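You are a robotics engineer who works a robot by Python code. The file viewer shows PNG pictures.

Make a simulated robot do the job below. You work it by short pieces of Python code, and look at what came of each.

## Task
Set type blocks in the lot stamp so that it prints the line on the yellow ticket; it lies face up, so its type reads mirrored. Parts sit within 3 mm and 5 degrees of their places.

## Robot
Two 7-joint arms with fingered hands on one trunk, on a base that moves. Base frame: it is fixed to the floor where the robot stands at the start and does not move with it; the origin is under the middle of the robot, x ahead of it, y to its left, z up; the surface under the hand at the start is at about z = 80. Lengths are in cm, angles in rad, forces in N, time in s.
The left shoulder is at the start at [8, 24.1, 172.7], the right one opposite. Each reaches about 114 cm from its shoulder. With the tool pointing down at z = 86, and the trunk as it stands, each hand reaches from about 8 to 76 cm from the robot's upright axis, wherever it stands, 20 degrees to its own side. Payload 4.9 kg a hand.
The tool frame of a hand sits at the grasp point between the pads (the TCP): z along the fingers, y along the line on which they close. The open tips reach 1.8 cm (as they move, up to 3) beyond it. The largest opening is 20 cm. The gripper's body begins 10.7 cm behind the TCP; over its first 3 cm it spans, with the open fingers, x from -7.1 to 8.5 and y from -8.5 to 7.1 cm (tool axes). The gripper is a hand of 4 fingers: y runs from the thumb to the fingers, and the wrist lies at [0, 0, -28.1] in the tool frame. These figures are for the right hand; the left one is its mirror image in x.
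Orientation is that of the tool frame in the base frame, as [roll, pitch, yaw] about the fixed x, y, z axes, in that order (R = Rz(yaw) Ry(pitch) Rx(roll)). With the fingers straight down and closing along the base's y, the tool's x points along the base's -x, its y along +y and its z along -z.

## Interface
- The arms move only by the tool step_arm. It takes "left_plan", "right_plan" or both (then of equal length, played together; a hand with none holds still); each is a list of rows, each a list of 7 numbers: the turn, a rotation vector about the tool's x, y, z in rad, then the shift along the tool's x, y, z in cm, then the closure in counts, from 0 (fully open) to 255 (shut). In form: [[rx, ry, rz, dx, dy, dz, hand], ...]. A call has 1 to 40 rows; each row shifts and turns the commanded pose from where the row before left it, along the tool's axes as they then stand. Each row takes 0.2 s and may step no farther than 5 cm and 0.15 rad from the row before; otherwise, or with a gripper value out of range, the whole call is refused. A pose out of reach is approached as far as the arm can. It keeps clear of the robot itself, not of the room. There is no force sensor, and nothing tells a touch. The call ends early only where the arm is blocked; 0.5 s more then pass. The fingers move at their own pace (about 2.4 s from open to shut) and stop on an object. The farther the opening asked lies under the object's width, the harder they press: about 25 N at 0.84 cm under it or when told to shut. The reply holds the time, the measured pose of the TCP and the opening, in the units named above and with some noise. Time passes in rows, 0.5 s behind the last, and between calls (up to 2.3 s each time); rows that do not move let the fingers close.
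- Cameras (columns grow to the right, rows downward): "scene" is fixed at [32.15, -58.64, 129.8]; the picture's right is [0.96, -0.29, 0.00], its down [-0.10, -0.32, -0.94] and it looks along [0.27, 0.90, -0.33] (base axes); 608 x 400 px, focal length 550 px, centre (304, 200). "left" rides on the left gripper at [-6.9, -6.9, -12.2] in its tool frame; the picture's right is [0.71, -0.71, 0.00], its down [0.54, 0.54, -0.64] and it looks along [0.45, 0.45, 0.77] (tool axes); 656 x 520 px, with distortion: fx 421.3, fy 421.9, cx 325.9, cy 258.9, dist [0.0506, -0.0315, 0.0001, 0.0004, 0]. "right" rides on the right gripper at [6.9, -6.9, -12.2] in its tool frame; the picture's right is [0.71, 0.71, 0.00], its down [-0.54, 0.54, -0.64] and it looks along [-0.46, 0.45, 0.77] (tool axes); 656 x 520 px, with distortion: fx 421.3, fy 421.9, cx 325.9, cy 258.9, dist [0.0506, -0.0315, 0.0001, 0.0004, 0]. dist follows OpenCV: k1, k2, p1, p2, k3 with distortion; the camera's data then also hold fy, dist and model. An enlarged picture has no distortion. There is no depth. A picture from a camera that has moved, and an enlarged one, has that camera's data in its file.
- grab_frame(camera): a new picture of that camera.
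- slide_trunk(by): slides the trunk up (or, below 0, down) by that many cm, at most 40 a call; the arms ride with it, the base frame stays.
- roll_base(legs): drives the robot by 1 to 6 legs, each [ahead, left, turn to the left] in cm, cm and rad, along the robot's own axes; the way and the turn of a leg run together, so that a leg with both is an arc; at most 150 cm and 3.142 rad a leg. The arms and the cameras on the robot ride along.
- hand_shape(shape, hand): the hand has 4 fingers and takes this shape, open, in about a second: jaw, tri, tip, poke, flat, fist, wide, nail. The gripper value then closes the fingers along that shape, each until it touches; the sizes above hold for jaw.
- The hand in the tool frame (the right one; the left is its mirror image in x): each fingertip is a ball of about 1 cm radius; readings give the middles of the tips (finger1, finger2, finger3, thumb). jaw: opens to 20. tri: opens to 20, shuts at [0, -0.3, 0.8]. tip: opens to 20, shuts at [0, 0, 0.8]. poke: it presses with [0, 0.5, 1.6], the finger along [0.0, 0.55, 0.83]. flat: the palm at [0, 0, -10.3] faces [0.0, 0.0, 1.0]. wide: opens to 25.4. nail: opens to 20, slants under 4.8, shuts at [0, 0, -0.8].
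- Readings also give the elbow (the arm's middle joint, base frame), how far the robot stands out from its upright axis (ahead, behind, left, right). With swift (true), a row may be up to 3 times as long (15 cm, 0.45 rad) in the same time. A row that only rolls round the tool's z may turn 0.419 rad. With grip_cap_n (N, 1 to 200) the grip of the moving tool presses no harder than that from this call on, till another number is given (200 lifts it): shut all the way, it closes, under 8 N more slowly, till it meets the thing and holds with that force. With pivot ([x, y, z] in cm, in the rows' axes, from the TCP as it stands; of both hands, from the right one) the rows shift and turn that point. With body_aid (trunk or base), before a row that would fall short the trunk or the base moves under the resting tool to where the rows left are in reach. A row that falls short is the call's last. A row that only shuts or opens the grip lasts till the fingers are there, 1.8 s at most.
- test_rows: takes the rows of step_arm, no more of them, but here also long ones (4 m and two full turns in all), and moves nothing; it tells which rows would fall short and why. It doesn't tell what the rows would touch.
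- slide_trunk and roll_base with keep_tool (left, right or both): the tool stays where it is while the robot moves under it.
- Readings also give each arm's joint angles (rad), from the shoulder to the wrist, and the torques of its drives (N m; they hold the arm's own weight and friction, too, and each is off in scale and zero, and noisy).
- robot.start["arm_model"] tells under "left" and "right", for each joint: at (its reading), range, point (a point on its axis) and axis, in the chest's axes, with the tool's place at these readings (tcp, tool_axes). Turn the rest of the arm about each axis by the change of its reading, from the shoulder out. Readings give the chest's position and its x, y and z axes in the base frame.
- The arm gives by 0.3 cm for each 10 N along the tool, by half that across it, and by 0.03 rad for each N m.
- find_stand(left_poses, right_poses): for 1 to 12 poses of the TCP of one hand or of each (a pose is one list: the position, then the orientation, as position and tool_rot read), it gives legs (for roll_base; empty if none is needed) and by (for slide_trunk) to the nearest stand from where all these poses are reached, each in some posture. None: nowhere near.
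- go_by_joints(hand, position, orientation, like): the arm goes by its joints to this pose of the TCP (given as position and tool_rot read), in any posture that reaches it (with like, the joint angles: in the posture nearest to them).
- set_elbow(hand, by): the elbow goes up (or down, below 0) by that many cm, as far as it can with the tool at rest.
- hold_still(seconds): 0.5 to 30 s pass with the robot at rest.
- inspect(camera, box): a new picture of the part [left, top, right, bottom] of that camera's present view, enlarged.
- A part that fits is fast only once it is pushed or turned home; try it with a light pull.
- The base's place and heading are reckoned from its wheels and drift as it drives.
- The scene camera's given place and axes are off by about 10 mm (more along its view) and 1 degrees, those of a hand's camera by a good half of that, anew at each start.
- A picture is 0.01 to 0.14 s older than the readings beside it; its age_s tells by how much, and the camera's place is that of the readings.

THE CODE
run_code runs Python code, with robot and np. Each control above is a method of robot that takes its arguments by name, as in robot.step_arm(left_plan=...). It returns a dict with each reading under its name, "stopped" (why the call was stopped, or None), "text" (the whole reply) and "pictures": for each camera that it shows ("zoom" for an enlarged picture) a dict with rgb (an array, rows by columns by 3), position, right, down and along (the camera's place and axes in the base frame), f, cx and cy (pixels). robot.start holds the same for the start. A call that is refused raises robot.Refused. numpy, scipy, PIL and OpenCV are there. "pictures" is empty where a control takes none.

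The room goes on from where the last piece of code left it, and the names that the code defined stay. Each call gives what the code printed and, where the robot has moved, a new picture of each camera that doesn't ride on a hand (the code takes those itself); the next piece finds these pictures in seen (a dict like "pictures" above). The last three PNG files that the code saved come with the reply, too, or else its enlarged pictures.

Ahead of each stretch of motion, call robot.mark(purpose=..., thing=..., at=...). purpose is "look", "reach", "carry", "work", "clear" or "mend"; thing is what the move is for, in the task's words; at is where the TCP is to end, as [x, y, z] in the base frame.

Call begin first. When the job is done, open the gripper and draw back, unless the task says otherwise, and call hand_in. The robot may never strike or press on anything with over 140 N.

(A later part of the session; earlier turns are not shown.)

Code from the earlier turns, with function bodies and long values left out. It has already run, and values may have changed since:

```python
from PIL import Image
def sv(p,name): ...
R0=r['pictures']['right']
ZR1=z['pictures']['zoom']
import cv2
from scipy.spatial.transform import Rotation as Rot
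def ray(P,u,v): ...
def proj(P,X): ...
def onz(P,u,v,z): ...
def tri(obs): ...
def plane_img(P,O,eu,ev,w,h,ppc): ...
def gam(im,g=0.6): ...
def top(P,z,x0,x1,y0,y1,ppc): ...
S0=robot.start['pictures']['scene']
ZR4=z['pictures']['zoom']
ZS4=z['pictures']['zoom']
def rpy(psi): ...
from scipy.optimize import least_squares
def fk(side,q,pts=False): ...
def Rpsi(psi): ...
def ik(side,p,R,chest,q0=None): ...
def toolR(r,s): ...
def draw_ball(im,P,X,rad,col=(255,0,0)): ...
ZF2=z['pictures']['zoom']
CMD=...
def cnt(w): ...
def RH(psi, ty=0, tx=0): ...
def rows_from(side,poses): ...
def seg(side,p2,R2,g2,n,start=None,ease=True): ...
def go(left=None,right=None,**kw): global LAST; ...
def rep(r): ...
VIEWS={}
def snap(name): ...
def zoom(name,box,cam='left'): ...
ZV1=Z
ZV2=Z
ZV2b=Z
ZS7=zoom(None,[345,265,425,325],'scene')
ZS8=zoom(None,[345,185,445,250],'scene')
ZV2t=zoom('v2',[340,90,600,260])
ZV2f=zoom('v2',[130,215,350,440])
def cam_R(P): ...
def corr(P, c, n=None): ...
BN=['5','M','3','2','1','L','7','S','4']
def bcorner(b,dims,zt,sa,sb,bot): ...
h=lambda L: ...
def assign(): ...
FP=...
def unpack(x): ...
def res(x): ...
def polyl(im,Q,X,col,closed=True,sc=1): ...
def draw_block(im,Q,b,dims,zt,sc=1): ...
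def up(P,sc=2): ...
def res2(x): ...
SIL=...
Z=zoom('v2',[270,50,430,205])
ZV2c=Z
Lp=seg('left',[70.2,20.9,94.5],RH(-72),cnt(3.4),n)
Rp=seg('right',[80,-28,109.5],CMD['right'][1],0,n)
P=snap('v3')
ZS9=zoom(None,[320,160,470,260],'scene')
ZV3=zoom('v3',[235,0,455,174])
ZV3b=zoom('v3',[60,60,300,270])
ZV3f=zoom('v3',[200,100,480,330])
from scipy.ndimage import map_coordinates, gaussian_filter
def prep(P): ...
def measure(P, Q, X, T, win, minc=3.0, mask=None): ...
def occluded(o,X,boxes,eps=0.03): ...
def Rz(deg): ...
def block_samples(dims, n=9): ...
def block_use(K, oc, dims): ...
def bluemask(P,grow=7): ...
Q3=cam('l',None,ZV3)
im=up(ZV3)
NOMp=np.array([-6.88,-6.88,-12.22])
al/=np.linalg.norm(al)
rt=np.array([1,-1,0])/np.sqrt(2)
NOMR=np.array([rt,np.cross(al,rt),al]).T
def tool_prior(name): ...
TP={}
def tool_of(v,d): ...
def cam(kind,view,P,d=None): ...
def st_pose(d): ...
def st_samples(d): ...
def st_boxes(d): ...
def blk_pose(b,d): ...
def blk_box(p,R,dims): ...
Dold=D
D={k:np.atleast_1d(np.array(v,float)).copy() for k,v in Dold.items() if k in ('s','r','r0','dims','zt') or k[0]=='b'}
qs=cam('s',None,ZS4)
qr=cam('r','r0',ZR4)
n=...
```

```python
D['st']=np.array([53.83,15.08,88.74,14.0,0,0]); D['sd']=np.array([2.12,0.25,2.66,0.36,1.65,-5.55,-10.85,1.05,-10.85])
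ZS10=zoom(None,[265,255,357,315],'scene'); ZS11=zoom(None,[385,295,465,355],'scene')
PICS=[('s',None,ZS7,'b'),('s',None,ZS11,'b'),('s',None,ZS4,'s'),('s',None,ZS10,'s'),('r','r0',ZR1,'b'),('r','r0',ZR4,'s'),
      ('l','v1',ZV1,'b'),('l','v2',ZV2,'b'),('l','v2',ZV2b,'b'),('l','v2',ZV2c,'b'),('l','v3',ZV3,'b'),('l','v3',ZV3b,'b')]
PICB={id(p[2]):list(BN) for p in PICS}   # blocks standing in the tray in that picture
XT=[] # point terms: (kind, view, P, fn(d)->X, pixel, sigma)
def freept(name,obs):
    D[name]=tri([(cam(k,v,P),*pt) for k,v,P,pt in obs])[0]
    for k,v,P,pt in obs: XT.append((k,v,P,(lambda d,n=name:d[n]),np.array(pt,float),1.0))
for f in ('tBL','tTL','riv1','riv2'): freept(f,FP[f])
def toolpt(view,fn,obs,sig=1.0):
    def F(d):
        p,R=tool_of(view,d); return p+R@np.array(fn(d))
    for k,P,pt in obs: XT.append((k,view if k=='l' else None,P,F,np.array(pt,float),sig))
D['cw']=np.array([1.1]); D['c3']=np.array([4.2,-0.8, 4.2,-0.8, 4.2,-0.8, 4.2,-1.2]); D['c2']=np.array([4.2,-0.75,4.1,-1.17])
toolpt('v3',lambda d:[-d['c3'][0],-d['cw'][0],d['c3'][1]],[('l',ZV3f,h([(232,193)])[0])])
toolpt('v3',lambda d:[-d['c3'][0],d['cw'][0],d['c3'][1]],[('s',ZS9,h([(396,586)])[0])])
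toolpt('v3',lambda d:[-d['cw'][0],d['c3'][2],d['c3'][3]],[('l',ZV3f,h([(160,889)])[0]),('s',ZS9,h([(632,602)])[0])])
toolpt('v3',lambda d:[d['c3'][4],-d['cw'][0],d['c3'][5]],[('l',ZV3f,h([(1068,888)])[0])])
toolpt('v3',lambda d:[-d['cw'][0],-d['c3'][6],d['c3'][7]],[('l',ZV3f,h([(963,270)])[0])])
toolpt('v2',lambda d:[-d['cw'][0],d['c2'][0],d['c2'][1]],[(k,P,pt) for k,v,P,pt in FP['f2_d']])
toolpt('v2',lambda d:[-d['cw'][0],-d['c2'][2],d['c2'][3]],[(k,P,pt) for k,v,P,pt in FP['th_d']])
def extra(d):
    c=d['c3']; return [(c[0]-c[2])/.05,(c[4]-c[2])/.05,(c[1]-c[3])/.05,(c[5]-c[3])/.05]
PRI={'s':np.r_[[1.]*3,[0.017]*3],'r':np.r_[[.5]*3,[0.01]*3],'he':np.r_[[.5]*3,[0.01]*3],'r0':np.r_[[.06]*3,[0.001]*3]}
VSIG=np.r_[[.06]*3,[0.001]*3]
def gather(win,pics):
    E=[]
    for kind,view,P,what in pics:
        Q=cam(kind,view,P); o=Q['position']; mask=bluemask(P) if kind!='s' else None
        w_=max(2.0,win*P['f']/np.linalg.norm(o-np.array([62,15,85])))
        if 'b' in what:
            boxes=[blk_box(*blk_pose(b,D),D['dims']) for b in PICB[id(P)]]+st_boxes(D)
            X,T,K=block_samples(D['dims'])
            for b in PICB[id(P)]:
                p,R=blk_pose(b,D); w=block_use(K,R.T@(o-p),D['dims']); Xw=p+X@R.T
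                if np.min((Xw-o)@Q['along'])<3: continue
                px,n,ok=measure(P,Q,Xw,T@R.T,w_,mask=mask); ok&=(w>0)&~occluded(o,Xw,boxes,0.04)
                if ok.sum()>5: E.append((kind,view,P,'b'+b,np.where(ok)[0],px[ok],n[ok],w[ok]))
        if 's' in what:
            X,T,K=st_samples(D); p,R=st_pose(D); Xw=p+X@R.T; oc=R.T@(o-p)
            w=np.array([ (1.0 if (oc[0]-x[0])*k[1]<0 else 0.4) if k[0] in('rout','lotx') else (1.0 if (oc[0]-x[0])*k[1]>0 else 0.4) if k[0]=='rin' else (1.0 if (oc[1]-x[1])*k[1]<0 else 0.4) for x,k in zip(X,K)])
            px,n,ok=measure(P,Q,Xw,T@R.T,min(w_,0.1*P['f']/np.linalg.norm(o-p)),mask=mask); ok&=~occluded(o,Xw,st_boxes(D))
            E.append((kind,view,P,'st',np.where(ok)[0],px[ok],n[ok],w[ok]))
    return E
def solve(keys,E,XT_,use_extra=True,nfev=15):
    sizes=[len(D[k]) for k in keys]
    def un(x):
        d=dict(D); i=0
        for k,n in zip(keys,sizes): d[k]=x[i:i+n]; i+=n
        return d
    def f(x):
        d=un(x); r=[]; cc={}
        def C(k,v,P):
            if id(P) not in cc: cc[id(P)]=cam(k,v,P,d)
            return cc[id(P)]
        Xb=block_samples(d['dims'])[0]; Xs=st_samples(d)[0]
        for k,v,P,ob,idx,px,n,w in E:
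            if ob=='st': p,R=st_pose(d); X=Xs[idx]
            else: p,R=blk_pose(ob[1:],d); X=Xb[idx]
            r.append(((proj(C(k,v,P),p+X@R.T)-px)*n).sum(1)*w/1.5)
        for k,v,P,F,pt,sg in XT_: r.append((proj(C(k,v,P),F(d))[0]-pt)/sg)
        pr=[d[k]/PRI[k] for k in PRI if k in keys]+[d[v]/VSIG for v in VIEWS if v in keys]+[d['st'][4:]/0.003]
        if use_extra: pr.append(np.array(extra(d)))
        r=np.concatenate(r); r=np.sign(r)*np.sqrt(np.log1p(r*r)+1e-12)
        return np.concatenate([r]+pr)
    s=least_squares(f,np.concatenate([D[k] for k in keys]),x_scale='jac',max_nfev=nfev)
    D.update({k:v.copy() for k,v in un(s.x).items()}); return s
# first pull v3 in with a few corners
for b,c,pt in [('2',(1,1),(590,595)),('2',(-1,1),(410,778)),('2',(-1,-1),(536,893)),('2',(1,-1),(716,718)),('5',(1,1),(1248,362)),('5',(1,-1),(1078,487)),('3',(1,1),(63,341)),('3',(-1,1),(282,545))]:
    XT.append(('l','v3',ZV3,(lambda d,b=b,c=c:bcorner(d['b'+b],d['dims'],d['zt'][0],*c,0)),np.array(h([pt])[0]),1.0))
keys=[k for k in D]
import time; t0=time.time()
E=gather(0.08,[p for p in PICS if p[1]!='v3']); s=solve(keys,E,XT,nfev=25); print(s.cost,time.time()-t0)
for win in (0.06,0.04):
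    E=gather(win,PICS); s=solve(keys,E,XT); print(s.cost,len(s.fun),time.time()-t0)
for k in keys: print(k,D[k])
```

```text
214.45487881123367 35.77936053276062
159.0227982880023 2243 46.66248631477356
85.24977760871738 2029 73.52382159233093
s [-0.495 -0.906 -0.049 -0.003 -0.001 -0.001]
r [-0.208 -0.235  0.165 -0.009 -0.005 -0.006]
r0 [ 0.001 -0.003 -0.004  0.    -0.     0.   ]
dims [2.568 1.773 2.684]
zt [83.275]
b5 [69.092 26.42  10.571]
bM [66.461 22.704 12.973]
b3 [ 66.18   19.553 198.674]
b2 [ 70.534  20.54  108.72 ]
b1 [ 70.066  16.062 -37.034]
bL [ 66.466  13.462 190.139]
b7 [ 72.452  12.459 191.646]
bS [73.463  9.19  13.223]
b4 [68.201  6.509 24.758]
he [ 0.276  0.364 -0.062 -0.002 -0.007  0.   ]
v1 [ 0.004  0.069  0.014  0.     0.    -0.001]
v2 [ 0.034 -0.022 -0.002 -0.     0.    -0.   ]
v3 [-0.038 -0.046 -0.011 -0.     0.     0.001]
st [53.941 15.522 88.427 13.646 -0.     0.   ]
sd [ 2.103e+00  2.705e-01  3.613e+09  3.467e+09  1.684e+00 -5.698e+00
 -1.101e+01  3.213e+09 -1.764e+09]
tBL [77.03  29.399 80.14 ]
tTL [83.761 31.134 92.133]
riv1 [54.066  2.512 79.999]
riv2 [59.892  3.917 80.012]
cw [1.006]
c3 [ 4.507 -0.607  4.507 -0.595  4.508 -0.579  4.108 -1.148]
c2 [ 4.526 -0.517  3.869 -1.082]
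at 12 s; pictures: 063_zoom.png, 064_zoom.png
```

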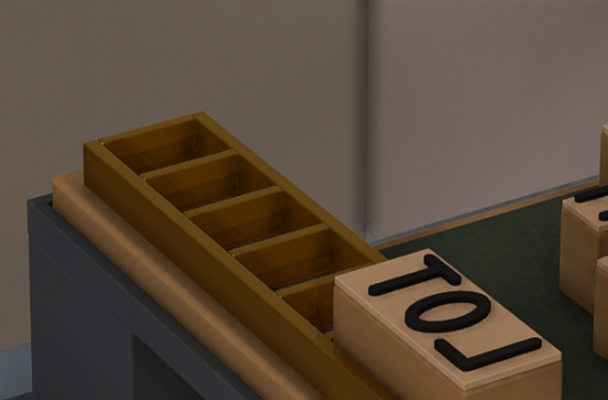

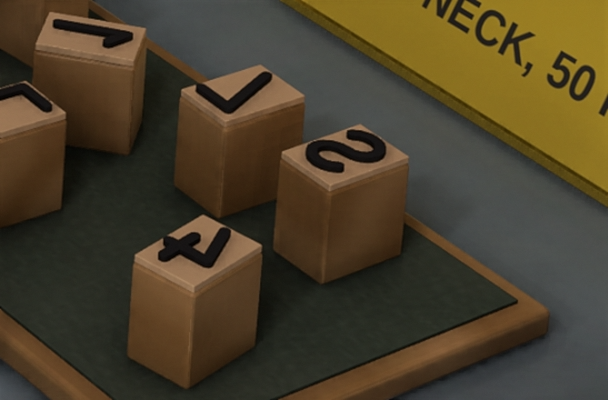

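```python
SD0=np.array([2.12,0.25,2.74,0.36,1.68,-5.6,-11.0,1.05,-11.0]); D['sd']=SD0.copy(); D['st']=np.array([53.96,15.42,88.45,13.65,0,0])
_extra=extra
def extra2(d):
    c=d['c3']; return [(c[0]-c[2])/.05,(c[4]-c[2])/.05,(c[1]-c[3])/.05,(c[5]-c[3])/.05]+list((d['sd']-SD0)/np.array([.1,.1,.2,.1,.2,.3,.3,.01,.01]))
extra=extra2
def draw_st(im,Q,d,sc):
    p,R=st_pose(d); pitch,dv,W,rt,lh,l0,l1,dep,r0=d['sd']; end=2.5*pitch+dv/2; A=d['dims'][0]/2
    f=lambda L:[p+R@np.array(x) for x in L]
    polyl(im,Q,f([[W/2+rt,r0,0],[W/2+rt,end,0],[-W/2-rt,end,0],[-W/2-rt,r0,0]]),(255,0,0),False,sc)
    for i in range(5):
        y=(i-2)*pitch; b=(pitch-dv)/2
        polyl(im,Q,f([[W/2,y-b,0],[W/2,y+b,0],[-W/2,y+b,0],[-W/2,y-b,0]]),(0,255,255),True,sc)
    polyl(im,Q,f([[A,l0,lh],[A,l1,lh],[-A,l1,lh],[-A,l0,lh]]),(255,0,0),True,sc)
SP=[p for p in PICS if p[3]=='s']
for win in (0.1,0.08,0.05):
    E=gather(win,SP); s=solve(['st','sd'],E,[]); print(s.cost,len(s.fun),D['st'],D['sd'])
for (k,v,P),fn in zip([('s',None,ZS10),('r','r0',ZR4)],'ab'):
    im=up(P); draw_st(im,cam(k,v,P),D,2); Image.fromarray(im).save(fn+'.png')
im=up(ZV3)
for b in BN: draw_block(im,cam('l','v3',ZV3),D['b'+b],D['dims'],D['zt'][0],2)
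Image.fromarray(im).save('c.png')
```

```text
52.46593173056842 450 [54.005 15.415 88.496 13.508 -0.002 -0.002] [  2.107   0.233   2.685   0.395   1.563  -5.53  -10.964   1.05  -11.   ]
48.58451994262382 567 [54.019 15.427 88.493 13.442 -0.002 -0.002] [  2.105   0.235   2.684   0.384   1.55   -5.521 -10.976   1.05  -11.   ]
18.86300281162396 454 [54.022 15.418 88.496 13.467 -0.001  0.   ] [  2.102   0.237   2.69    0.379   1.565  -5.526 -10.992   1.05  -11.   ]
at 12 s; pictures: a.png, b.png, c.png
```

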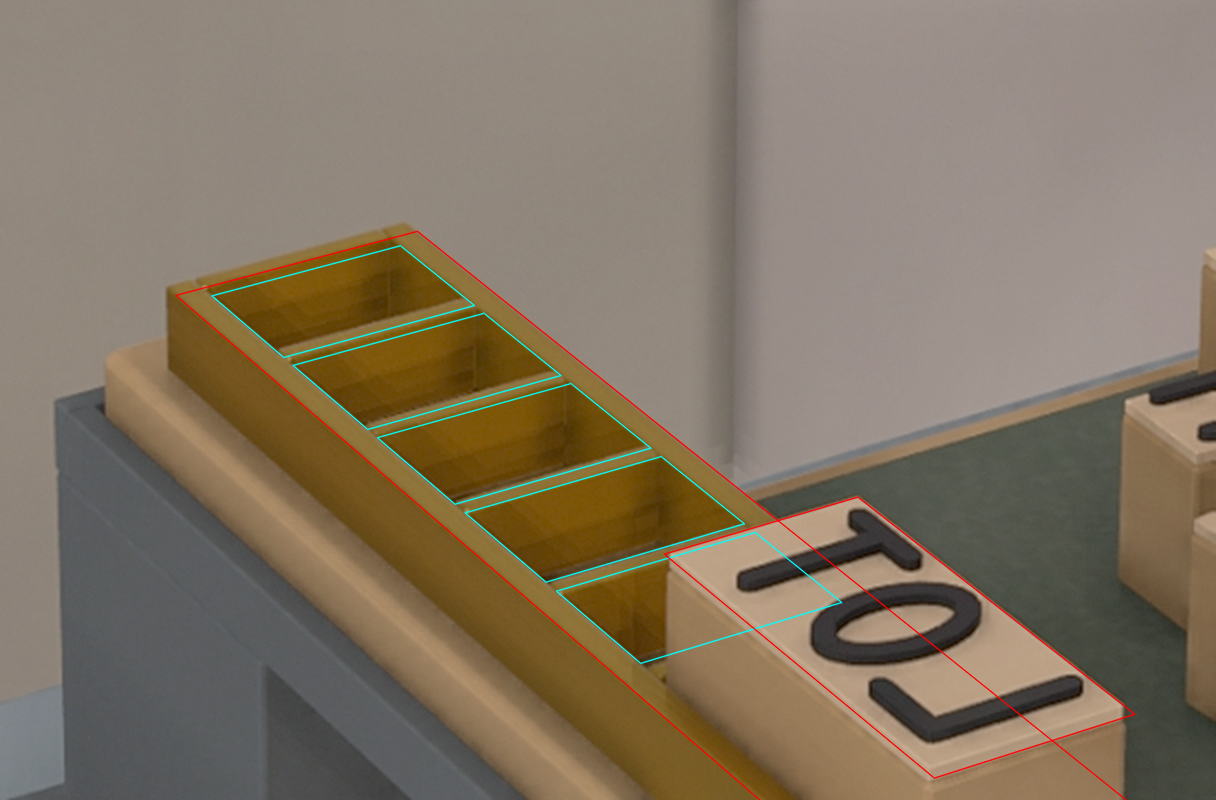

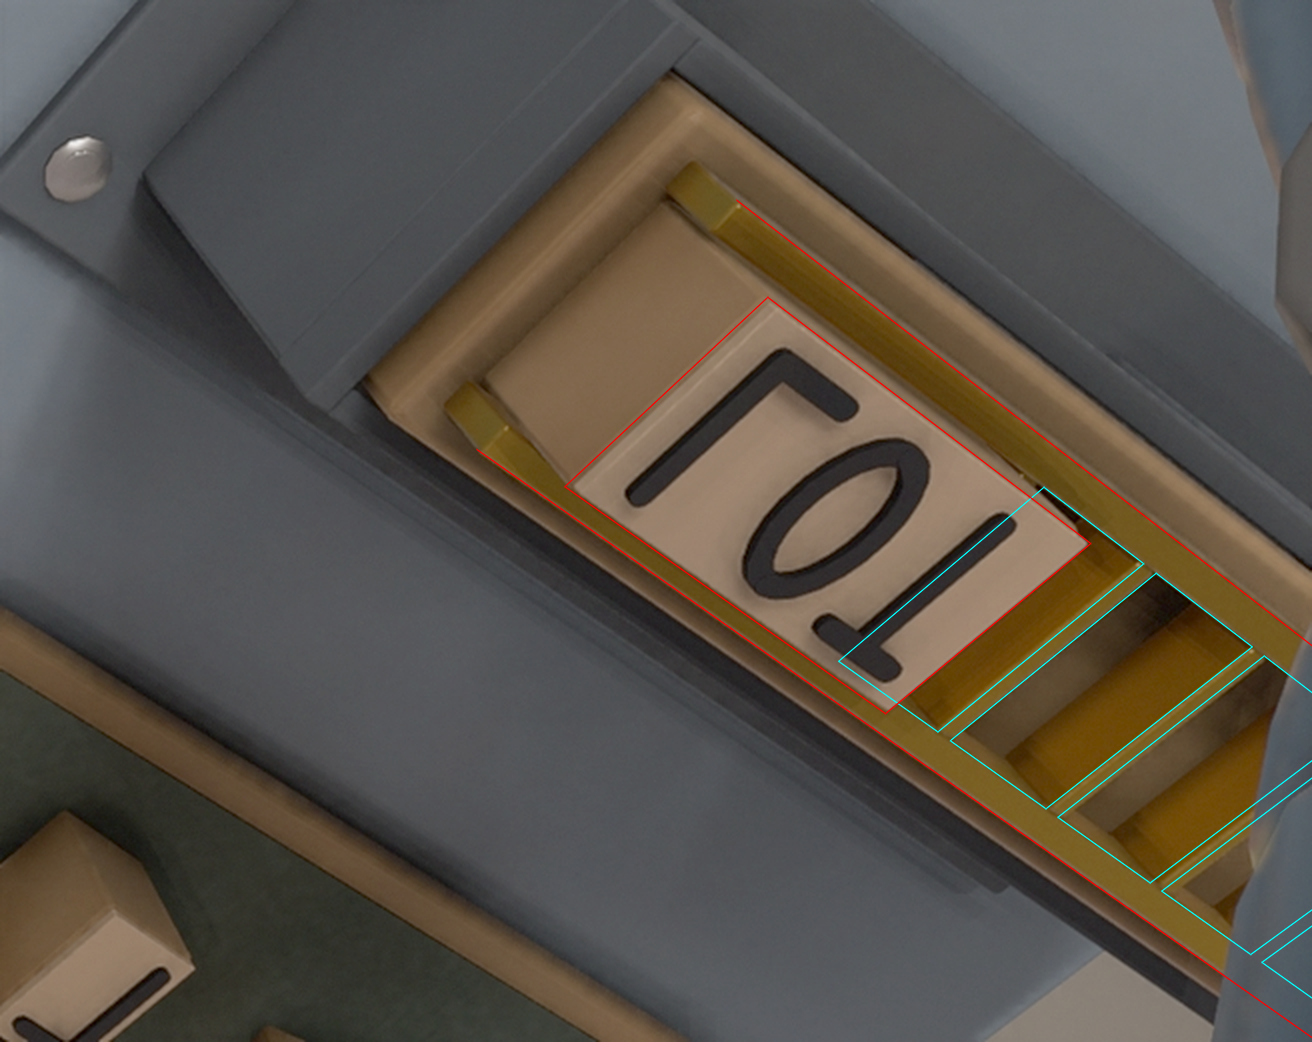

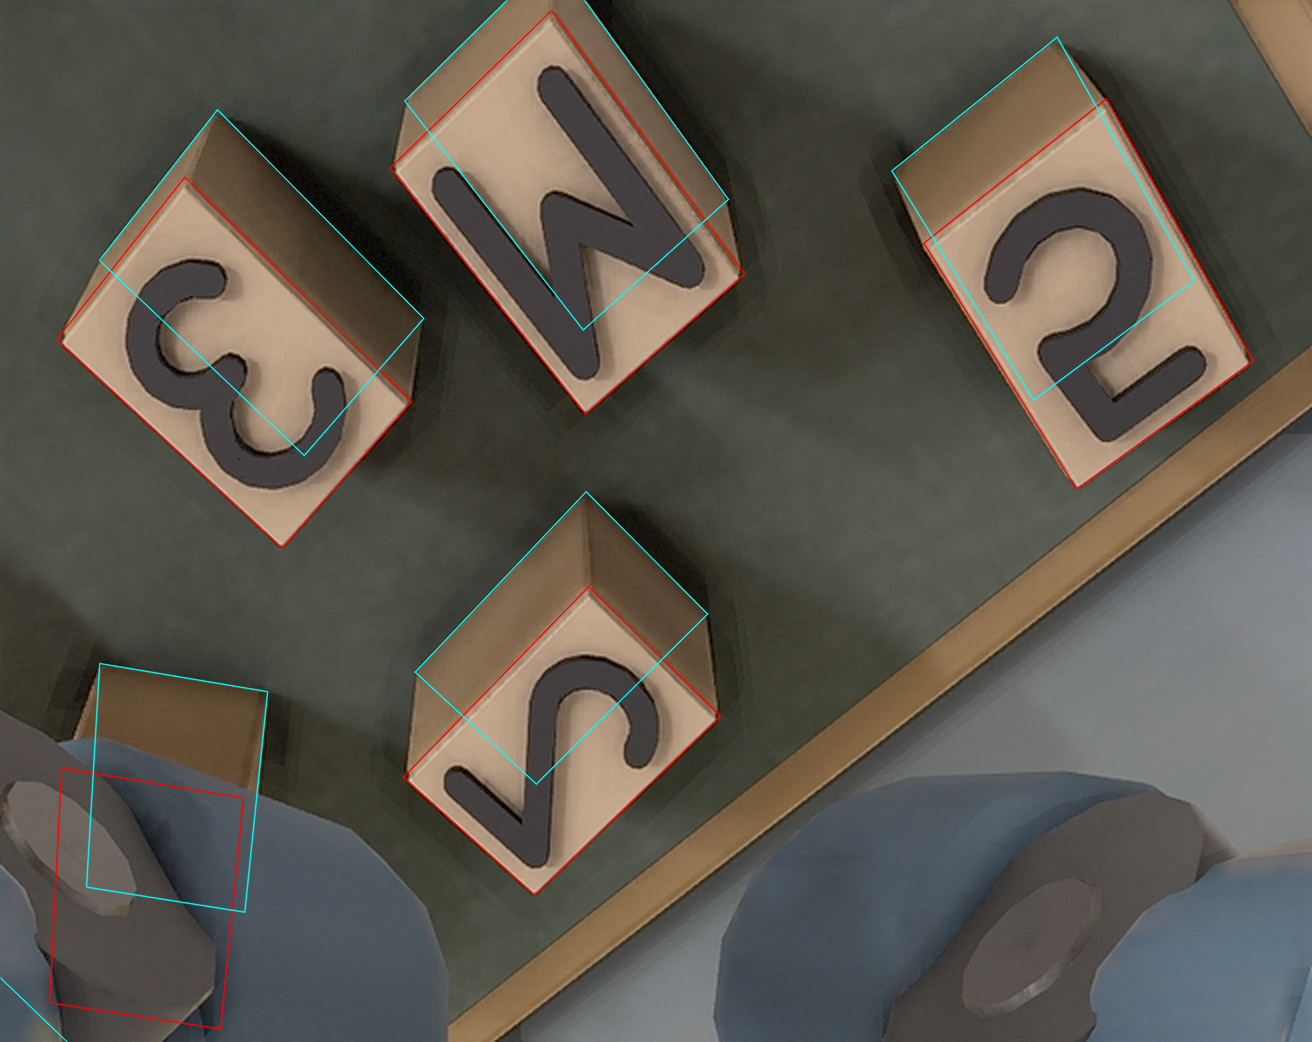

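```python
def finger_chain(kind,Rt):
    # radial, z of tip ball, distal joint, middle joint, root, for a tip radius Rt
    if kind=='t':
        al=np.radians(36-4.5*(Rt-2.6)); tip=np.array([Rt,0.8]); dj=tip+2.38*np.array([np.sin(al),-np.cos(al)]); mj=np.array([6.5+0.35*(Rt-2.5),-4.3])
    else:
        al=np.radians(56-5.5*(Rt-2.45)); tip=np.array([Rt,0.8]); dj=tip+2.45*np.array([np.sin(al),-np.cos(al)]); mj=np.array([6.3+0.35*(Rt-2.5),-3.8])
    return tip,dj,mj,np.array([5.5,-10.5]),al
DIRS={'f1':np.array([-1,0,0.]),'f2':np.array([0,1,0.]),'f3':np.array([1,0,0.]),'th':np.array([0,-1,0.])}
def hand_balls(radii,cover):
    out={}
    for n,Rt in radii.items():
        e=DIRS[n]; Z=np.array([0,0,1.]); L=[]
        if Rt>14:
            for t in np.linspace(0,1,14): L.append((e*(14.35+(5.5-14.35)*t)+Z*(-1.0-9.5*t),1.35 if cover else 1.0))
        else:
            tip,dj,mj,root,al=finger_chain('t' if n=='th' else 'f',Rt)
            off=0.33*np.array([np.cos(al),np.sin(al)]) if cover else 0
            for t in np.linspace(0,0.55 if cover else 1,6):
                q=tip+(dj-tip)*t+off; L.append((e*q[0]+Z*q[1],1.27 if cover else 1.0))
            for a,b in ((dj,mj),(mj,root)):
                for t in np.linspace(0,1,6):
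                    q=a+(b-a)*t; L.append((e*q[0]+Z*q[1],1.3 if cover else 1.0))
        out[n]=L
    return out
def boxdist(X,box):
    c,R,hs=box; q=np.abs((X-c)@R)-np.array(hs); return np.linalg.norm(np.maximum(q,0),axis=-1)+np.minimum(q.max(-1),0)
def clear(p,R,radii,boxes,cover,lim=0.6):
    o={}
    for n,L in hand_balls(radii,cover).items():
        X=p+np.array([l[0] for l in L])@R.T; r=np.array([l[1] for l in L])
        for k,b in boxes.items():
            dd=(boxdist(X,b)-r).min() if not callable(b) else (b(X)-r).min()
            if dd<lim: o[n+'-'+k]=round(float(dd),2)
    return o
DIM=np.array([2.6,1.8,2.7])
def tray_boxes(excl):
    B={b:blk_box(*blk_pose(b,D),DIM) for b in BN if b not in excl}
    B['floor']=lambda X:np.where((X[:,:2]-np.array([42,23.5]))@np.array([-0.235,0.972])<1,X[:,2]-80.7,9)
    ev=D['tTL']-D['tBL']; Lh=np.linalg.norm(ev); ev/=Lh; eu=np.array([0.235,-0.972,0]); eu-=ev*(eu@ev); eu/=np.linalg.norm(eu)
    B['ticket']=(D['tBL']+ev*Lh/2+eu*12,np.array([eu,ev,np.cross(eu,ev)]).T,[12,Lh/2,0.05])
    B['roll']=lambda X:np.linalg.norm(X[:,:2]-np.array([78.8,-0.1]),axis=1)-2.95
    return B
def stamp_boxes(filled):
    p,R=st_pose(D); pitch=D['sd'][0]; lh=1.65
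    B={'LOT':st_boxes(D)[0],'rails':(p+R@np.array([0,-2.7,-0.525]),R,[1.75,8.3,0.525]),'wood':(p+R@np.array([0,-2.7,-1.6]),R,[2.35,9,0.55])}
    for i in filled: B['p%d'%i]=blk_box(p+R@np.array([0,(i-3)*pitch,lh]),R,DIM)
    return B
pb,Rb=blk_pose('2',D); ps,Rs=st_pose(D)
for name,psi,pair in [('f1 near 1',-26.3,('f1','th')),('thumb near 1',63.7,('th','f3'))]:
  for sh in (0,0.25,0.4):
    for hh in (0.35,0.5):
        R=RH(psi); mid=(DIRS[pair[0]]+DIRS[pair[1]])*3.25/2+np.array([0,0,0.8])
        p=pb+Rb@np.array([0,-sh,-hh])-R@mid
        rad={k:3.55 for k in DIRS}
        print(name,sh,hh,'tray',clear(p,R,rad,tray_boxes(['2']),False),'| cover',clear(p,R,rad,tray_boxes(['2']),True))
        R2=Rs@Rb.T@R; p2=ps+Rs@np.array([0,-sh,1.65-hh])-R2@mid
        rad={k:(3.25 if k in pair else 3.0) for k in DIRS}
        print('     stamp',clear(p2,R2,rad,stamp_boxes([]),False),'| cover',clear(p2,R2,rad,stamp_boxes([]),True))
```

```text
f1 near 1 0 0.35 tray {'f1-1': -0.35, 'th-M': 0.41} | cover {'f1-1': -0.97, 'th-M': -0.13}
     stamp {'f1-rails': 0.41, 'f2-LOT': 0.39, 'f2-rails': 0.35, 'f3-LOT': 0.39, 'f3-rails': 0.35, 'th-rails': 0.41} | cover {'f1-rails': -0.02, 'f2-LOT': 0.11, 'f2-rails': -0.11, 'f3-LOT': 0.1, 'f3-rails': -0.11, 'th-rails': 0.07}
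f1 near 1 0 0.5 tray {'f1-1': -0.48, 'th-M': 0.35} | cover {'f1-1': -1.08, 'f1-floor': 0.55, 'f2-floor': 0.55, 'f3-floor': 0.55, 'th-M': -0.2}
     stamp {'f1-rails': 0.27, 'f2-LOT': 0.39, 'f2-rails': 0.21, 'f3-LOT': 0.39, 'f3-rails': 0.21, 'th-rails': 0.27} | cover {'f1-rails': -0.14, 'f2-LOT': 0.11, 'f2-rails': -0.25, 'f3-LOT': 0.1, 'f3-rails': -0.25, 'th-rails': -0.05}
f1 near 1 0.25 0.35 tray {'f1-1': -0.24} | cover {'f1-1': -0.83, 'th-M': 0.09}
     stamp {'f1-rails': 0.41, 'f2-LOT': 0.2, 'f2-rails': 0.35, 'f3-LOT': 0.2, 'f3-rails': 0.35, 'th-rails': 0.41} | cover {'f1-rails': -0.02, 'f2-LOT': -0.06, 'f2-rails': -0.11, 'f3-LOT': -0.06, 'f3-rails': -0.11, 'th-rails': 0.07}
f1 near 1 0.25 0.5 tray {'f1-1': -0.35, 'th-M': 0.56} | cover {'f1-1': -0.9, 'f1-floor': 0.55, 'f2-floor': 0.55, 'f3-floor': 0.55, 'th-M': 0.03}
     stamp {'f1-rails': 0.27, 'f2-LOT': 0.2, 'f2-rails': 0.21, 'f3-LOT': 0.2, 'f3-rails': 0.21, 'th-rails': 0.27} | cover {'f1-rails': -0.14, 'f2-LOT': -0.06, 'f2-rails': -0.25, 'f3-LOT': -0.06, 'f3-rails': -0.25, 'th-rails': -0.05}
f1 near 1 0.4 0.35 tray {'f1-1': -0.16} | cover {'f1-1': -0.72, 'th-M': 0.22}
     stamp {'f1-rails': 0.41, 'f2-LOT': 0.1, 'f2-rails': 0.35, 'f3-LOT': 0.09, 'f3-rails': 0.35, 'th-rails': 0.41} | cover {'f1-rails': -0.02, 'f2-LOT': -0.14, 'f2-rails': -0.11, 'f3-LOT': -0.14, 'f3-rails': -0.11, 'th-rails': 0.07}
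f1 near 1 0.4 0.5 tray {'f1-1': -0.26} | cover {'f1-1': -0.78, 'f1-floor': 0.55, 'f2-floor': 0.55, 'f3-floor': 0.55, 'th-M': 0.17}
     stamp {'f1-rails': 0.27, 'f2-LOT': 0.1, 'f2-rails': 0.21, 'f3-LOT': 0.09, 'f3-rails': 0.21, 'th-rails': 0.27} | cover {'f1-rails': -0.14, 'f2-LOT': -0.14, 'f2-rails': -0.25, 'f3-LOT': -0.14, 'f3-rails': -0.25, 'th-rails': -0.05}
thumb near 1 0 0.35 tray {'f3-M': 0.04, 'th-1': -0.01} | cover {'f3-M': -0.47, 'th-1': -0.61}
     stamp {'f1-LOT': 0.39, 'f1-rails': 0.35, 'f2-LOT': 0.39, 'f2-rails': 0.35, 'f3-rails': 0.41, 'th-rails': 0.41} | cover {'f1-LOT': 0.11, 'f1-rails': -0.11, 'f2-LOT': 0.1, 'f2-rails': -0.11, 'f3-rails': -0.02, 'th-rails': 0.07}
thumb near 1 0 0.5 tray {'f3-M': -0.05, 'th-1': -0.07} | cover {'f1-floor': 0.55, 'f2-floor': 0.55, 'f3-M': -0.5, 'f3-floor': 0.55, 'th-1': -0.68}
     stamp {'f1-LOT': 0.39, 'f1-rails': 0.21, 'f2-LOT': 0.39, 'f2-rails': 0.21, 'f3-rails': 0.27, 'th-rails': 0.27} | cover {'f1-LOT': 0.11, 'f1-rails': -0.25, 'f2-LOT': 0.1, 'f2-rails': -0.25, 'f3-rails': -0.14, 'th-rails': -0.05}
thumb near 1 0.25 0.35 tray {'f3-M': 0.22, 'th-1': 0.18} | cover {'f3-M': -0.23, 'th-1': -0.43}
     stamp {'f1-LOT': 0.2, 'f1-rails': 0.35, 'f2-LOT': 0.2, 'f2-rails': 0.35, 'f3-rails': 0.41, 'th-rails': 0.41} | cover {'f1-LOT': -0.06, 'f1-rails': -0.11, 'f2-LOT': -0.06, 'f2-rails': -0.11, 'f3-rails': -0.02, 'th-rails': 0.07}
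thumb near 1 0.25 0.5 tray {'f3-M': 0.11, 'th-1': 0.1} | cover {'f1-floor': 0.55, 'f2-floor': 0.55, 'f3-5': 0.58, 'f3-M': -0.26, 'f3-floor': 0.55, 'th-1': -0.51}
     stamp {'f1-LOT': 0.2, 'f1-rails': 0.21, 'f2-LOT': 0.2, 'f2-rails': 0.21, 'f3-rails': 0.27, 'th-rails': 0.27} | cover {'f1-LOT': -0.06, 'f1-rails': -0.25, 'f2-LOT': -0.06, 'f2-rails': -0.25, 'f3-rails': -0.14, 'th-rails': -0.05}
thumb near 1 0.4 0.35 tray {'f3-M': 0.32, 'th-1': 0.29} | cover {'f3-M': -0.08, 'th-1': -0.32}
     stamp {'f1-LOT': 0.1, 'f1-rails': 0.35, 'f2-LOT': 0.09, 'f2-rails': 0.35, 'f3-rails': 0.41, 'th-rails': 0.41} | cover {'f1-LOT': -0.14, 'f1-rails': -0.11, 'f2-LOT': -0.14, 'f2-rails': -0.11, 'f3-rails': -0.02, 'th-rails': 0.07}
thumb near 1 0.4 0.5 tray {'f3-M': 0.22, 'th-1': 0.2} | cover {'f1-floor': 0.55, 'f2-floor': 0.55, 'f3-5': 0.55, 'f3-M': -0.11, 'f3-floor': 0.55, 'th-1': -0.4}
     stamp {'f1-LOT': 0.1, 'f1-rails': 0.21, 'f2-LOT': 0.09, 'f2-rails': 0.21, 'f3-rails': 0.27, 'th-rails': 0.27} | cover {'f1-LOT': -0.14, 'f1-rails': -0.25, 'f2-LOT': -0.14, 'f2-rails': -0.25, 'f3-rails': -0.14, 'th-rails': -0.05}
at 12 s; pictures: none, as the robot has not moved
```

```python
TB=tray_boxes(['2']); TB={k:TB[k] for k in ('1','M','3','5','floor','ticket')}; SB=stamp_boxes([])
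def graspB(psi,pair,sh,hh,lean,dl,m1=0.12,m2=0.22):
    # returns tool pose relative to the block (block frame: x = up of glyph, y = front, z up)
    R=Rot.from_euler('x',lean,degrees=True).as_matrix()@Rb.T@RH(psi+dl)
    Rc=(2*2.3)/np.cos(np.radians(dl))/np.sqrt(2); Ro=(2*2.3+m1+m2)/np.cos(np.radians(dl))/np.sqrt(2)
    mid=lambda r:(DIRS[pair[0]]+DIRS[pair[1]])*r/2+np.array([0,0,0.8])
    p=np.array([(m2-m1)/2,-sh,-hh])-R@mid(Rc)
    return p,R,Rc,Ro
out=[]
for name,psi,pair in [('f1',-26.3,('f1','th')),('th',63.7,('th','f3'))]:
  for sh in (0.25,0.4,0.5):
    for lean in (0,4,8):
      for dl in (-5,0,5):
        hh=0.35
        p,R,Rc,Ro=graspB(psi,pair,sh,hh,lean,dl)
        c1=clear(pb+Rb@p,Rb@R,{k:Ro for k in DIRS},TB,False,0.45)
        c2=clear(ps+Rs@(p+np.array([-0.05,0,1.65+0.1])),Rs@R,{k:(Rc if k in pair else Rc-0.2) for k in DIRS},SB,False,0.3)
        out.append((min(list(c1.values())+[1]),name,sh,lean,dl,c1,c2))
for nm in ('f1','th'):
    for o in sorted([o for o in out if o[1]==nm],key=lambda o:-o[0])[:14]: print(o)
```

```text
(0.26, 'f1', 0.5, 8, 5, {'f1-1': 0.26}, {'f2-LOT': -0.35, 'f2-rails': -0.25, 'f3-rails': 0.13})
(0.19, 'f1', 0.4, 8, 5, {'f1-1': 0.19}, {'f2-LOT': -0.29, 'f2-rails': -0.25, 'f3-rails': 0.13})
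(0.17, 'f1', 0.5, 4, 5, {'f1-1': 0.17}, {'f2-LOT': -0.38, 'f2-rails': 0.08})
(0.13, 'f1', 0.5, 8, 0, {'f1-1': 0.13}, {'f2-LOT': 0.07, 'f2-rails': -0.12, 'f3-LOT': 0.06, 'f3-rails': -0.12})
(0.12, 'f1', 0.4, 4, 5, {'f1-1': 0.12}, {'f2-LOT': -0.31, 'f2-rails': 0.08})
(0.09, 'f1', 0.25, 8, 5, {'f1-1': 0.09}, {'f2-LOT': -0.19, 'f2-rails': -0.25, 'f3-rails': 0.13})
(0.08, 'f1', 0.5, 0, 5, {'f1-1': 0.08}, {'f2-LOT': -0.38})
(0.07, 'f1', 0.4, 8, 0, {'f1-1': 0.07}, {'f2-LOT': 0.13, 'f2-rails': -0.12, 'f3-LOT': 0.12, 'f3-rails': -0.12})
(0.04, 'f1', 0.4, 0, 5, {'f1-1': 0.04}, {'f2-LOT': -0.32})
(0.04, 'f1', 0.5, 4, 0, {'f1-1': 0.04}, {'f2-LOT': 0.05, 'f2-rails': 0.16, 'f3-LOT': 0.05, 'f3-rails': 0.16})
(0.02, 'f1', 0.25, 4, 5, {'f1-1': 0.02}, {'f2-LOT': -0.2, 'f2-rails': 0.08})
(0.02, 'f1', 0.5, 8, -5, {'f1-1': 0.02}, {'f2-rails': 0.14, 'f3-LOT': -0.36, 'f3-rails': -0.25})
(-0.02, 'f1', 0.25, 8, 0, {'f1-1': -0.02}, {'f2-LOT': 0.23, 'f2-rails': -0.12, 'f3-LOT': 0.23, 'f3-rails': -0.12})
(-0.02, 'f1', 0.4, 4, 0, {'f1-1': -0.02}, {'f2-LOT': 0.11, 'f2-rails': 0.16, 'f3-LOT': 0.1, 'f3-rails': 0.16})
(1, 'th', 0.4, 8, 0, {}, {'f1-LOT': 0.13, 'f1-rails': -0.12, 'f2-LOT': 0.12, 'f2-rails': -0.12})
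(1, 'th', 0.5, 4, 0, {}, {'f1-LOT': 0.05, 'f1-rails': 0.16, 'f2-LOT': 0.05, 'f2-rails': 0.16})
(1, 'th', 0.5, 8, 0, {}, {'f1-LOT': 0.07, 'f1-rails': -0.12, 'f2-LOT': 0.06, 'f2-rails': -0.12})
(1, 'th', 0.5, 8, 5, {}, {'f1-LOT': -0.35, 'f1-rails': -0.25, 'f2-rails': 0.13})
(0.42, 'th', 0.4, 4, 0, {'th-1': 0.42}, {'f1-LOT': 0.11, 'f1-rails': 0.16, 'f2-LOT': 0.1, 'f2-rails': 0.16})
(0.42, 'th', 0.5, 0, 0, {'f3-M': 0.42, 'th-1': 0.42}, {'f1-LOT': 0.04, 'f2-LOT': 0.04})
(0.41, 'th', 0.5, 8, -5, {'th-1': 0.41}, {'f1-rails': 0.14, 'f2-LOT': -0.36, 'f2-rails': -0.25})
(0.38, 'th', 0.4, 8, 5, {'f3-M': 0.38}, {'f1-LOT': -0.29, 'f1-rails': -0.25, 'f2-rails': 0.13})
(0.37, 'th', 0.25, 8, 0, {'th-1': 0.37}, {'f1-LOT': 0.23, 'f1-rails': -0.12, 'f2-LOT': 0.23, 'f2-rails': -0.12})
(0.35, 'th', 0.5, 4, 5, {'f3-M': 0.35}, {'f1-LOT': -0.38, 'f1-rails': 0.08})
(0.34, 'th', 0.4, 0, 0, {'f3-M': 0.34, 'th-1': 0.35}, {'f1-LOT': 0.1, 'f2-LOT': 0.1})
(0.34, 'th', 0.5, 4, -5, {'th-1': 0.34}, {'f2-LOT': -0.38, 'f2-rails': 0.08})
(0.33, 'th', 0.4, 8, -5, {'th-1': 0.33}, {'f1-rails': 0.14, 'f2-LOT': -0.29, 'f2-rails': -0.25})
(0.31, 'th', 0.25, 4, 0, {'f3-M': 0.36, 'th-1': 0.31}, {'f1-LOT': 0.21, 'f1-rails': 0.16, 'f2-LOT': 0.2, 'f2-rails': 0.16})
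at 12 s; pictures: none, as the robot has not moved
```

```python
def cam_tool(P,d=None):
    d=d or D; Q=dict(P); Q['position']=NOMp+d['he'][:3]; Q['right'],Q['down'],Q['along']=(NOMR@Rot.from_rotvec(d['he'][3:]).as_matrix()).T; return Q
o,dd=ray(cam_tool(ZF2),224,301); capo=o+dd*(-D['cw'][0]-o[0])/dd[0]; print('open cap',capo)
for dz in (-0.3,-0.2,-0.1,0,0.1,0.2,0.3):
    print(dz,np.hypot(capo[1]-10.99,capo[2]+dz-0.81).round(3),np.hypot(4.507-2.52,-0.595+dz-0.84).round(3),np.hypot(4.526-2.39,-0.517+dz-0.75).round(3))
def sph(raysl,x0,fix=None,r=None):
    def f(x):
        c=x[:3].copy()
        if fix is not None: c[fix]=0
        return [np.linalg.norm(np.cross(c-o,d))-(x[3] if r is None else r) for o,d in raysl]
    s=least_squares(f,np.r_[x0,1.25]); return s.x.round(2),np.abs(s.fun).max().round(3)
p2_,R2_=tool_of('v2',D)
def to_tool(o,d,p,R): return R.T@(o-p),R.T@d
for k,y in (('f2',2.4),('th',-2.47)):
    rs=[to_tool(*ray(cam('s',None,ZS8),*pt),p2_,R2_) for pt in SIL[k][0][1]]+[ray(cam_tool(ZV2f if k=='f2' else ZV2t),*pt) for pt in SIL[k][1][1]]
    print(k,sph(rs,[0,y,0.8]))
rs=[ray(cam_tool(ZF2),*pt) for pt in [(262,130),(290,110),(335,98),(360,98),(385,108),(410,135),(429,175)]]
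print('open f2',sph(rs,[0,11,0.8],fix=0),sph(rs,[0,11,0.8],fix=0,r=1.27))
p3_,R3_=tool_of('v3',D)
qs=cam('s',None,ZS9)
print('mid f1',R3_.T@(tri([(qs,*h([(333,442)])[0]),(cam('l','v3',VIEWS['v3']['P']),149,156)])[0]-p3_))
print('mid f2',R3_.T@(tri([(qs,*h([(706,465)])[0]),(cam('l','v3',VIEWS['v3']['P']),177,398)])[0]-p3_))
```

```text
open cap [-1.006 10.702 -1.446]
-0.3 2.572 2.638 2.649
-0.2 2.473 2.573 2.591
-0.1 2.374 2.511 2.536
0 2.275 2.451 2.484
0.1 2.175 2.394 2.434
0.2 2.076 2.34 2.388
0.3 1.977 2.288 2.345
f2 (array([0.01, 2.83, 1.24, 1.28]), np.float64(0.042))
th (array([ 0.02, -2.8 ,  1.2 ,  1.28]), np.float64(0.036))
open f2 (array([ 0.  , 11.23,  1.02,  1.23]), np.float64(0.035)) (array([ 0.  , 11.23,  0.96,  1.25]), np.float64(0.035))
mid f1 [-5.952 -0.181 -3.511]
mid f2 [-1.146  6.268 -4.245]
at 12 s; pictures: none, as the robot has not moved
```

```python
dz=0.44
D['he'][2]-=dz; D['zt']=D['zt']+dz; D['st'][2]+=dz
for k in ('tBL','tTL','riv1','riv2'): D[k][2]+=dz
D['s'][:3]+=cam_R(S0).T@np.array([0,0,dz]); D['r'][:3]+=cam_R(R0).T@np.array([0,0,dz])
D['c3'][1::2]-=dz; D['c2'][1::2]-=dz
HEZ=D['he'][2]
def extra3(d): return extra2(d)+[(d['he'][2]-HEZ)/0.01]
extra=extra3
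def finger_chain(kind,Rt):
    if kind=='t':
        al=np.radians(30.5-4*(Rt-2.6)); tip=np.array([Rt,0.8]); dj=tip+2.72*np.array([np.sin(al),-np.cos(al)]); mj=np.array([6.6+0.35*(Rt-2.5),-4.7])
    else:
        al=np.radians(48-6*(Rt-2.45)); tip=np.array([Rt,0.8]); dj=tip+2.72*np.array([np.sin(al),-np.cos(al)]); mj=np.array([6.3+0.35*(Rt-2.5),-4.6])
    return tip,dj,mj,np.array([5.5,-10.5]),al
def hand_balls(radii,cover):
    out={}
    for n,Rt in radii.items():
        e=DIRS[n]; Z=np.array([0,0,1.]); L=[]
        if Rt>14:
            for t in np.linspace(0,1,14): L.append((e*(14.35+(5.5-14.35)*t)+Z*(-1.0-9.5*t),1.4 if cover else 1.0))
        else:
            tip,dj,mj,root,al=finger_chain('t' if n=='th' else 'f',Rt)
            off=0.28*np.array([np.cos(al),np.sin(al)]) if cover else 0
            for t in np.linspace(0.11 if cover else 0,0.55 if cover else 1,6):
                q=tip+(dj-tip)*t+off; L.append((e*q[0]+Z*q[1],1.27 if cover else 1.0))
            for a,b in ((dj,mj),(mj,root)):
                for t in np.linspace(0,1,6):
                    q=a+(b-a)*t; L.append((e*q[0]+Z*q[1],1.3 if cover else 1.0))
        out[n]=L
    return out
pb,Rb=blk_pose('2',D); ps,Rs=st_pose(D); print(pb,ps)
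TB=tray_boxes(['2']); TB={k:TB[k] for k in ('1','M','3','5','ticket')}; SB=stamp_boxes([])
for name,psi,pair in [('f1',-26.3,('f1','th')),('th',63.7,('th','f3'))]:
  for sh in (0.3,0.45):
    for lean in (0,4):
        hh=0.4; dl=0
        p,R,Rc,Ro=graspB(psi,pair,sh,hh,lean,dl)
        a=(pb+Rb@p,Rb@R,{k:Ro for k in DIRS},TB)
        b=(ps+Rs@(p+np.array([-0.05,0,1.65+0.1])),Rs@R,{k:(Rc if k in pair else Rc-0.2) for k in DIRS},SB)
        print(name,sh,lean,clear(*a,False),clear(*a,True),'| stamp',clear(*b,False,0.3),clear(*b,True,0.1))
```

```text
[70.534 20.54  83.715] [54.022 15.418 88.936]
f1 0.3 0 {'f1-1': 0.03} {'f1-1': -0.53, 'th-M': 0.28} | stamp {'f2-LOT': 0.16, 'f3-LOT': 0.16} {'f2-LOT': -0.01, 'f3-LOT': -0.01}
f1 0.3 4 {'f1-1': 0.13} {'f1-1': -0.44, 'th-M': 0.35} | stamp {'f2-LOT': 0.17, 'f2-rails': 0.12, 'f3-LOT': 0.17, 'f3-rails': 0.12} {'f2-LOT': -0.01, 'f2-rails': -0.02, 'f3-LOT': -0.01, 'f3-rails': -0.02}
f1 0.45 0 {'f1-1': 0.12} {'f1-1': -0.44, 'th-M': 0.41} | stamp {'f2-LOT': 0.07, 'f3-LOT': 0.07} {'f2-LOT': -0.06, 'f3-LOT': -0.06}
f1 0.45 4 {'f1-1': 0.21} {'f1-1': -0.35, 'th-M': 0.5} | stamp {'f2-LOT': 0.08, 'f2-rails': 0.12, 'f3-LOT': 0.07, 'f3-rails': 0.12} {'f2-LOT': -0.06, 'f2-rails': -0.02, 'f3-LOT': -0.06, 'f3-rails': -0.02}
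th 0.3 0 {'f3-M': 0.47, 'th-1': 0.34} {'f3-M': -0.02, 'th-1': -0.2} | stamp {'f1-LOT': 0.16, 'f2-LOT': 0.16} {'f1-LOT': -0.01, 'f2-LOT': -0.01}
th 0.3 4 {'f3-M': 0.58, 'th-1': 0.41} {'f3-M': 0.07, 'th-1': -0.14} | stamp {'f1-LOT': 0.17, 'f1-rails': 0.12, 'f2-LOT': 0.17, 'f2-rails': 0.12} {'f1-LOT': -0.01, 'f1-rails': -0.02, 'f2-LOT': -0.01, 'f2-rails': -0.02}
th 0.45 0 {'f3-M': 0.59, 'th-1': 0.46} {'f3-M': 0.11, 'th-1': -0.09} | stamp {'f1-LOT': 0.07, 'f2-LOT': 0.07} {'f1-LOT': -0.06, 'f2-LOT': -0.06}
th 0.45 4 {'th-1': 0.52} {'f3-M': 0.2, 'th-1': -0.02} | stamp {'f1-LOT': 0.08, 'f1-rails': 0.12, 'f2-LOT': 0.07, 'f2-rails': 0.12} {'f1-LOT': -0.06, 'f1-rails': -0.02, 'f2-LOT': -0.06, 'f2-rails': -0.02}
at 12 s; pictures: none, as the robot has not moved
```

```python
def tips_of(r):
    t=np.array(r['left_fingertips']); return dict(zip(['f1','f2','f3','th'],t))
def pairB(tips,pb,Rb,sh,hh,lean,aoff):
    # tool pose that lays the line thumb->finger3 along the block's up axis
    d=tips['f3']-tips['th']; ang=np.degrees(np.arctan2(d[1],d[0]))
    R0_=RH(63.7); w=R0_@d; az=np.degrees(np.arctan2(w[1],w[0])); bz=np.degrees(np.arctan2(Rb[1,0],Rb[0,0]))
    R=Rot.from_rotvec(Rb[:,0]*np.radians(lean)).as_matrix()@RH(63.7+bz-az)
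    mid=(tips['f3']+tips['th'])/2
    return pb+Rb@np.array([aoff,-sh,-hh])-R@mid,R
tp={'th':np.array([0,-3.63,0.8]),'f3':np.array([3.43,0,0.8])}
pg,Rg=pairB(tp,pb,Rb,0.45,0.42,2,0.03)
print(pg,np.degrees(np.arctan2(Rg[1,1],Rg[0,1])))
BIAS=np.array([-0.12,-0.05,0.12])
Lp=seg('left',pg+np.array([0,0,4.0])-BIAS,Rg,189,21)
print(np.abs(np.array(rows_from('left',Lp))).max(0))
robot.mark(purpose='reach',thing='type block 2',at=[float(x) for x in pg])
r=go(left=Lp)
P=snap('v4'); Image.fromarray(gam(P['rgb'])).save('a.png')
ZS12=zoom(None,[335,225,455,305],'scene'); Image.fromarray(up(ZS12)).save('b.png')
```

```text
[73.291 21.655 84.007] 65.36058336167677
[  0.003   0.001   0.147   0.148   0.205   0.401 211.   ]
t 16.4 stopped None pos [73.22, 21.65, 87.9] err [-0.191 -0.055  0.013] roterr(mrad) [-2.876 -2.384 -2.907] w 5.06
 tips [[-3.55, 0.05, 0.82], [-0.04, 3.5, 0.81], [3.51, 0.01, 0.76], [-0.05, -3.54, 0.83]]  q [-0.166, 0.49, 0.232, 1.047, -0.098, -1.555, 1.1]  tau [-1.13, 27.33, -2.38, 13.04, 0.12, 0.09, 0.13] chest [0.92, 0.02, 159.85]
cam in tool [ -7.012  -6.761 -12.198] [0.4563, 0.4555, 0.7643]
at 16 s; pictures: scene, a.png, b.png
```

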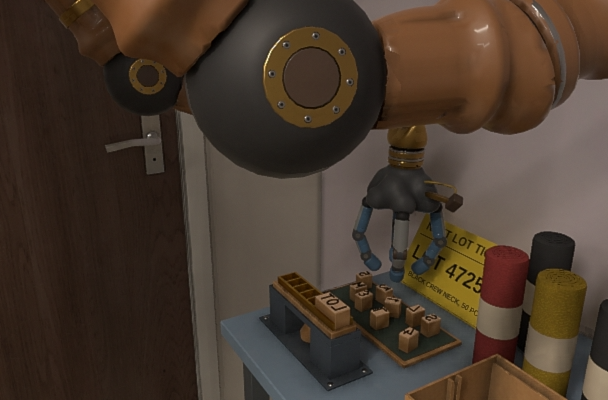

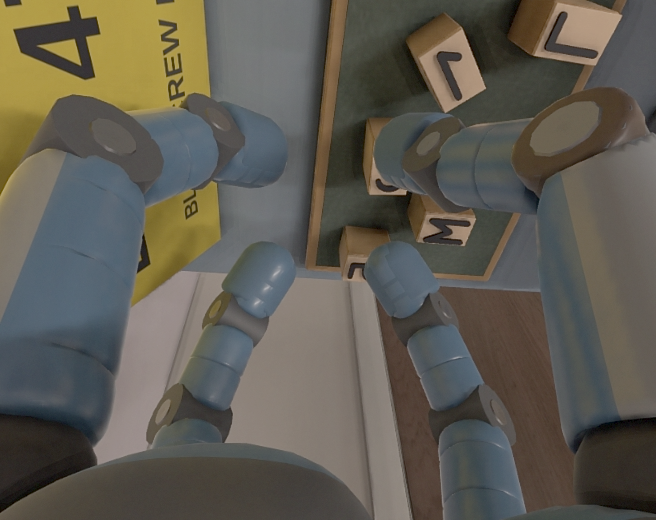

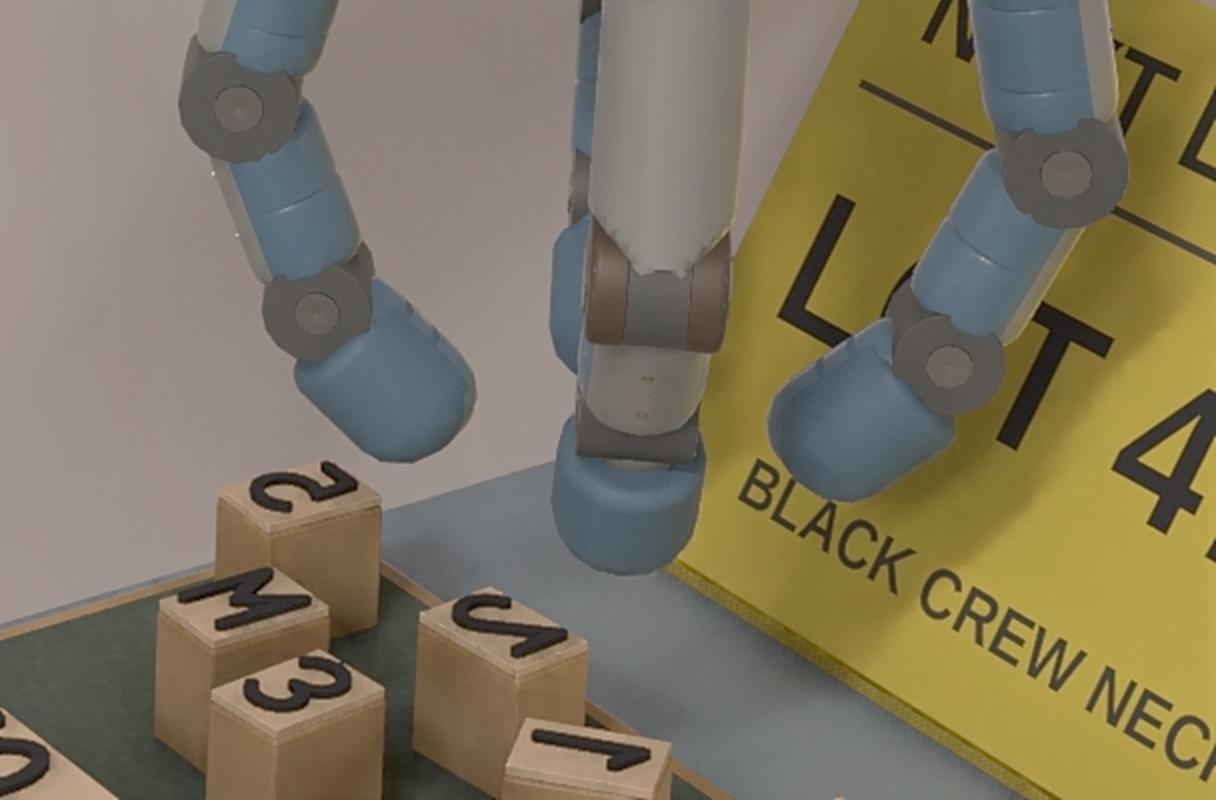

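```python
ZV4=zoom('v4',[390,0,630,125]); ZV4b=zoom('v4',[320,100,520,290])
D['v4']=np.zeros(6)
new=[('l','v4',ZV4,'b'),('l','v4',ZV4b,'b')]
for p_ in new: PICB[id(p_[2])]=list(BN)
for win in (0.2,0.1,0.05):
    E=gather(win,new); s=solve(['v4'],E,[],use_extra=False); print(s.cost,len(s.fun),D['v4'])
PICS+=new
D['c4']=np.array([5.3,-1.3])
toolpt('v4',lambda d:[d['c4'][0],-d['cw'][0],d['c4'][1]],[('s',ZS12,h([(316,313)])[0])])
toolpt('v4',lambda d:[-d['c4'][0]-0.04,-d['cw'][0],d['c4'][1]],[('s',ZS12,h([(949,366)])[0])])
PB=[p for p in PICS if p[3]=='b']
keys=[k for k in D if k not in('st','sd')]
for win in (0.05,):
    E=gather(win,PB); s=solve(keys,E,XT); print(s.cost,len(s.fun))
for k in keys: print(k,D[k])
for (k,v,P,_),fn in zip(new,'ab'):
    im=up(P)
    for b in BN: draw_block(im,cam(k,v,P),D['b'+b],D['dims'],D['zt'][0],2)
    Image.fromarray(im).save(fn+'.png')
print(tool_of('v4',D)[0]-CMD['left'][0], 1000*Rot.from_matrix(tool_of('v4',D)[1]@CMD['left'][1].T).as_rotvec())
```

```text
125.5694859113763 286 [-0.128 -0.035  0.039  0.001  0.001 -0.   ]
46.982002586061874 255 [-0.141 -0.039  0.036  0.001  0.001 -0.001]
26.981765449782333 215 [-0.147 -0.038  0.033  0.001  0.    -0.001]
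100.2007202849167 2176
s [-0.505 -1.235 -0.452 -0.003 -0.001 -0.001]
r [-0.282 -0.072 -0.25  -0.01  -0.005 -0.006]
r0 [ 0.001 -0.005  0.002  0.    -0.     0.   ]
dims [2.581 1.78  2.686]
zt [83.628]
b5 [69.127 26.444 10.604]
bM [66.488 22.717 13.1  ]
b3 [ 66.205  19.557 198.777]
b2 [ 70.576  20.55  108.64 ]
b1 [ 70.103  16.064 -37.197]
bL [ 66.49  13.44 190.81]
b7 [ 72.497  12.441 191.608]
bS [73.509  9.158 13.303]
b4 [68.229  6.464 24.904]
he [ 0.256  0.333 -0.501 -0.003 -0.007 -0.   ]
v1 [ 0.024  0.075  0.027  0.    -0.    -0.   ]
v2 [ 0.068 -0.009 -0.024 -0.001  0.    -0.   ]
v3 [-0.001 -0.032 -0.026  0.     0.     0.001]
tBL [77.089 29.436 80.492]
tTL [83.826 31.169 92.539]
riv1 [54.056  2.455 80.338]
riv2 [59.897  3.864 80.353]
cw [1.006]
c3 [ 4.519 -1.009  4.525 -1.001  4.529 -0.982  4.122 -1.553]
c2 [ 4.54  -0.929  3.882 -1.486]
v4 [-0.091 -0.03   0.015  0.001  0.    -0.   ]
c4 [ 5.499 -0.961]
[-0.208 -0.044  0.029] [-1.241 -0.405 -4.174]
at 16 s; pictures: a.png, b.png
```

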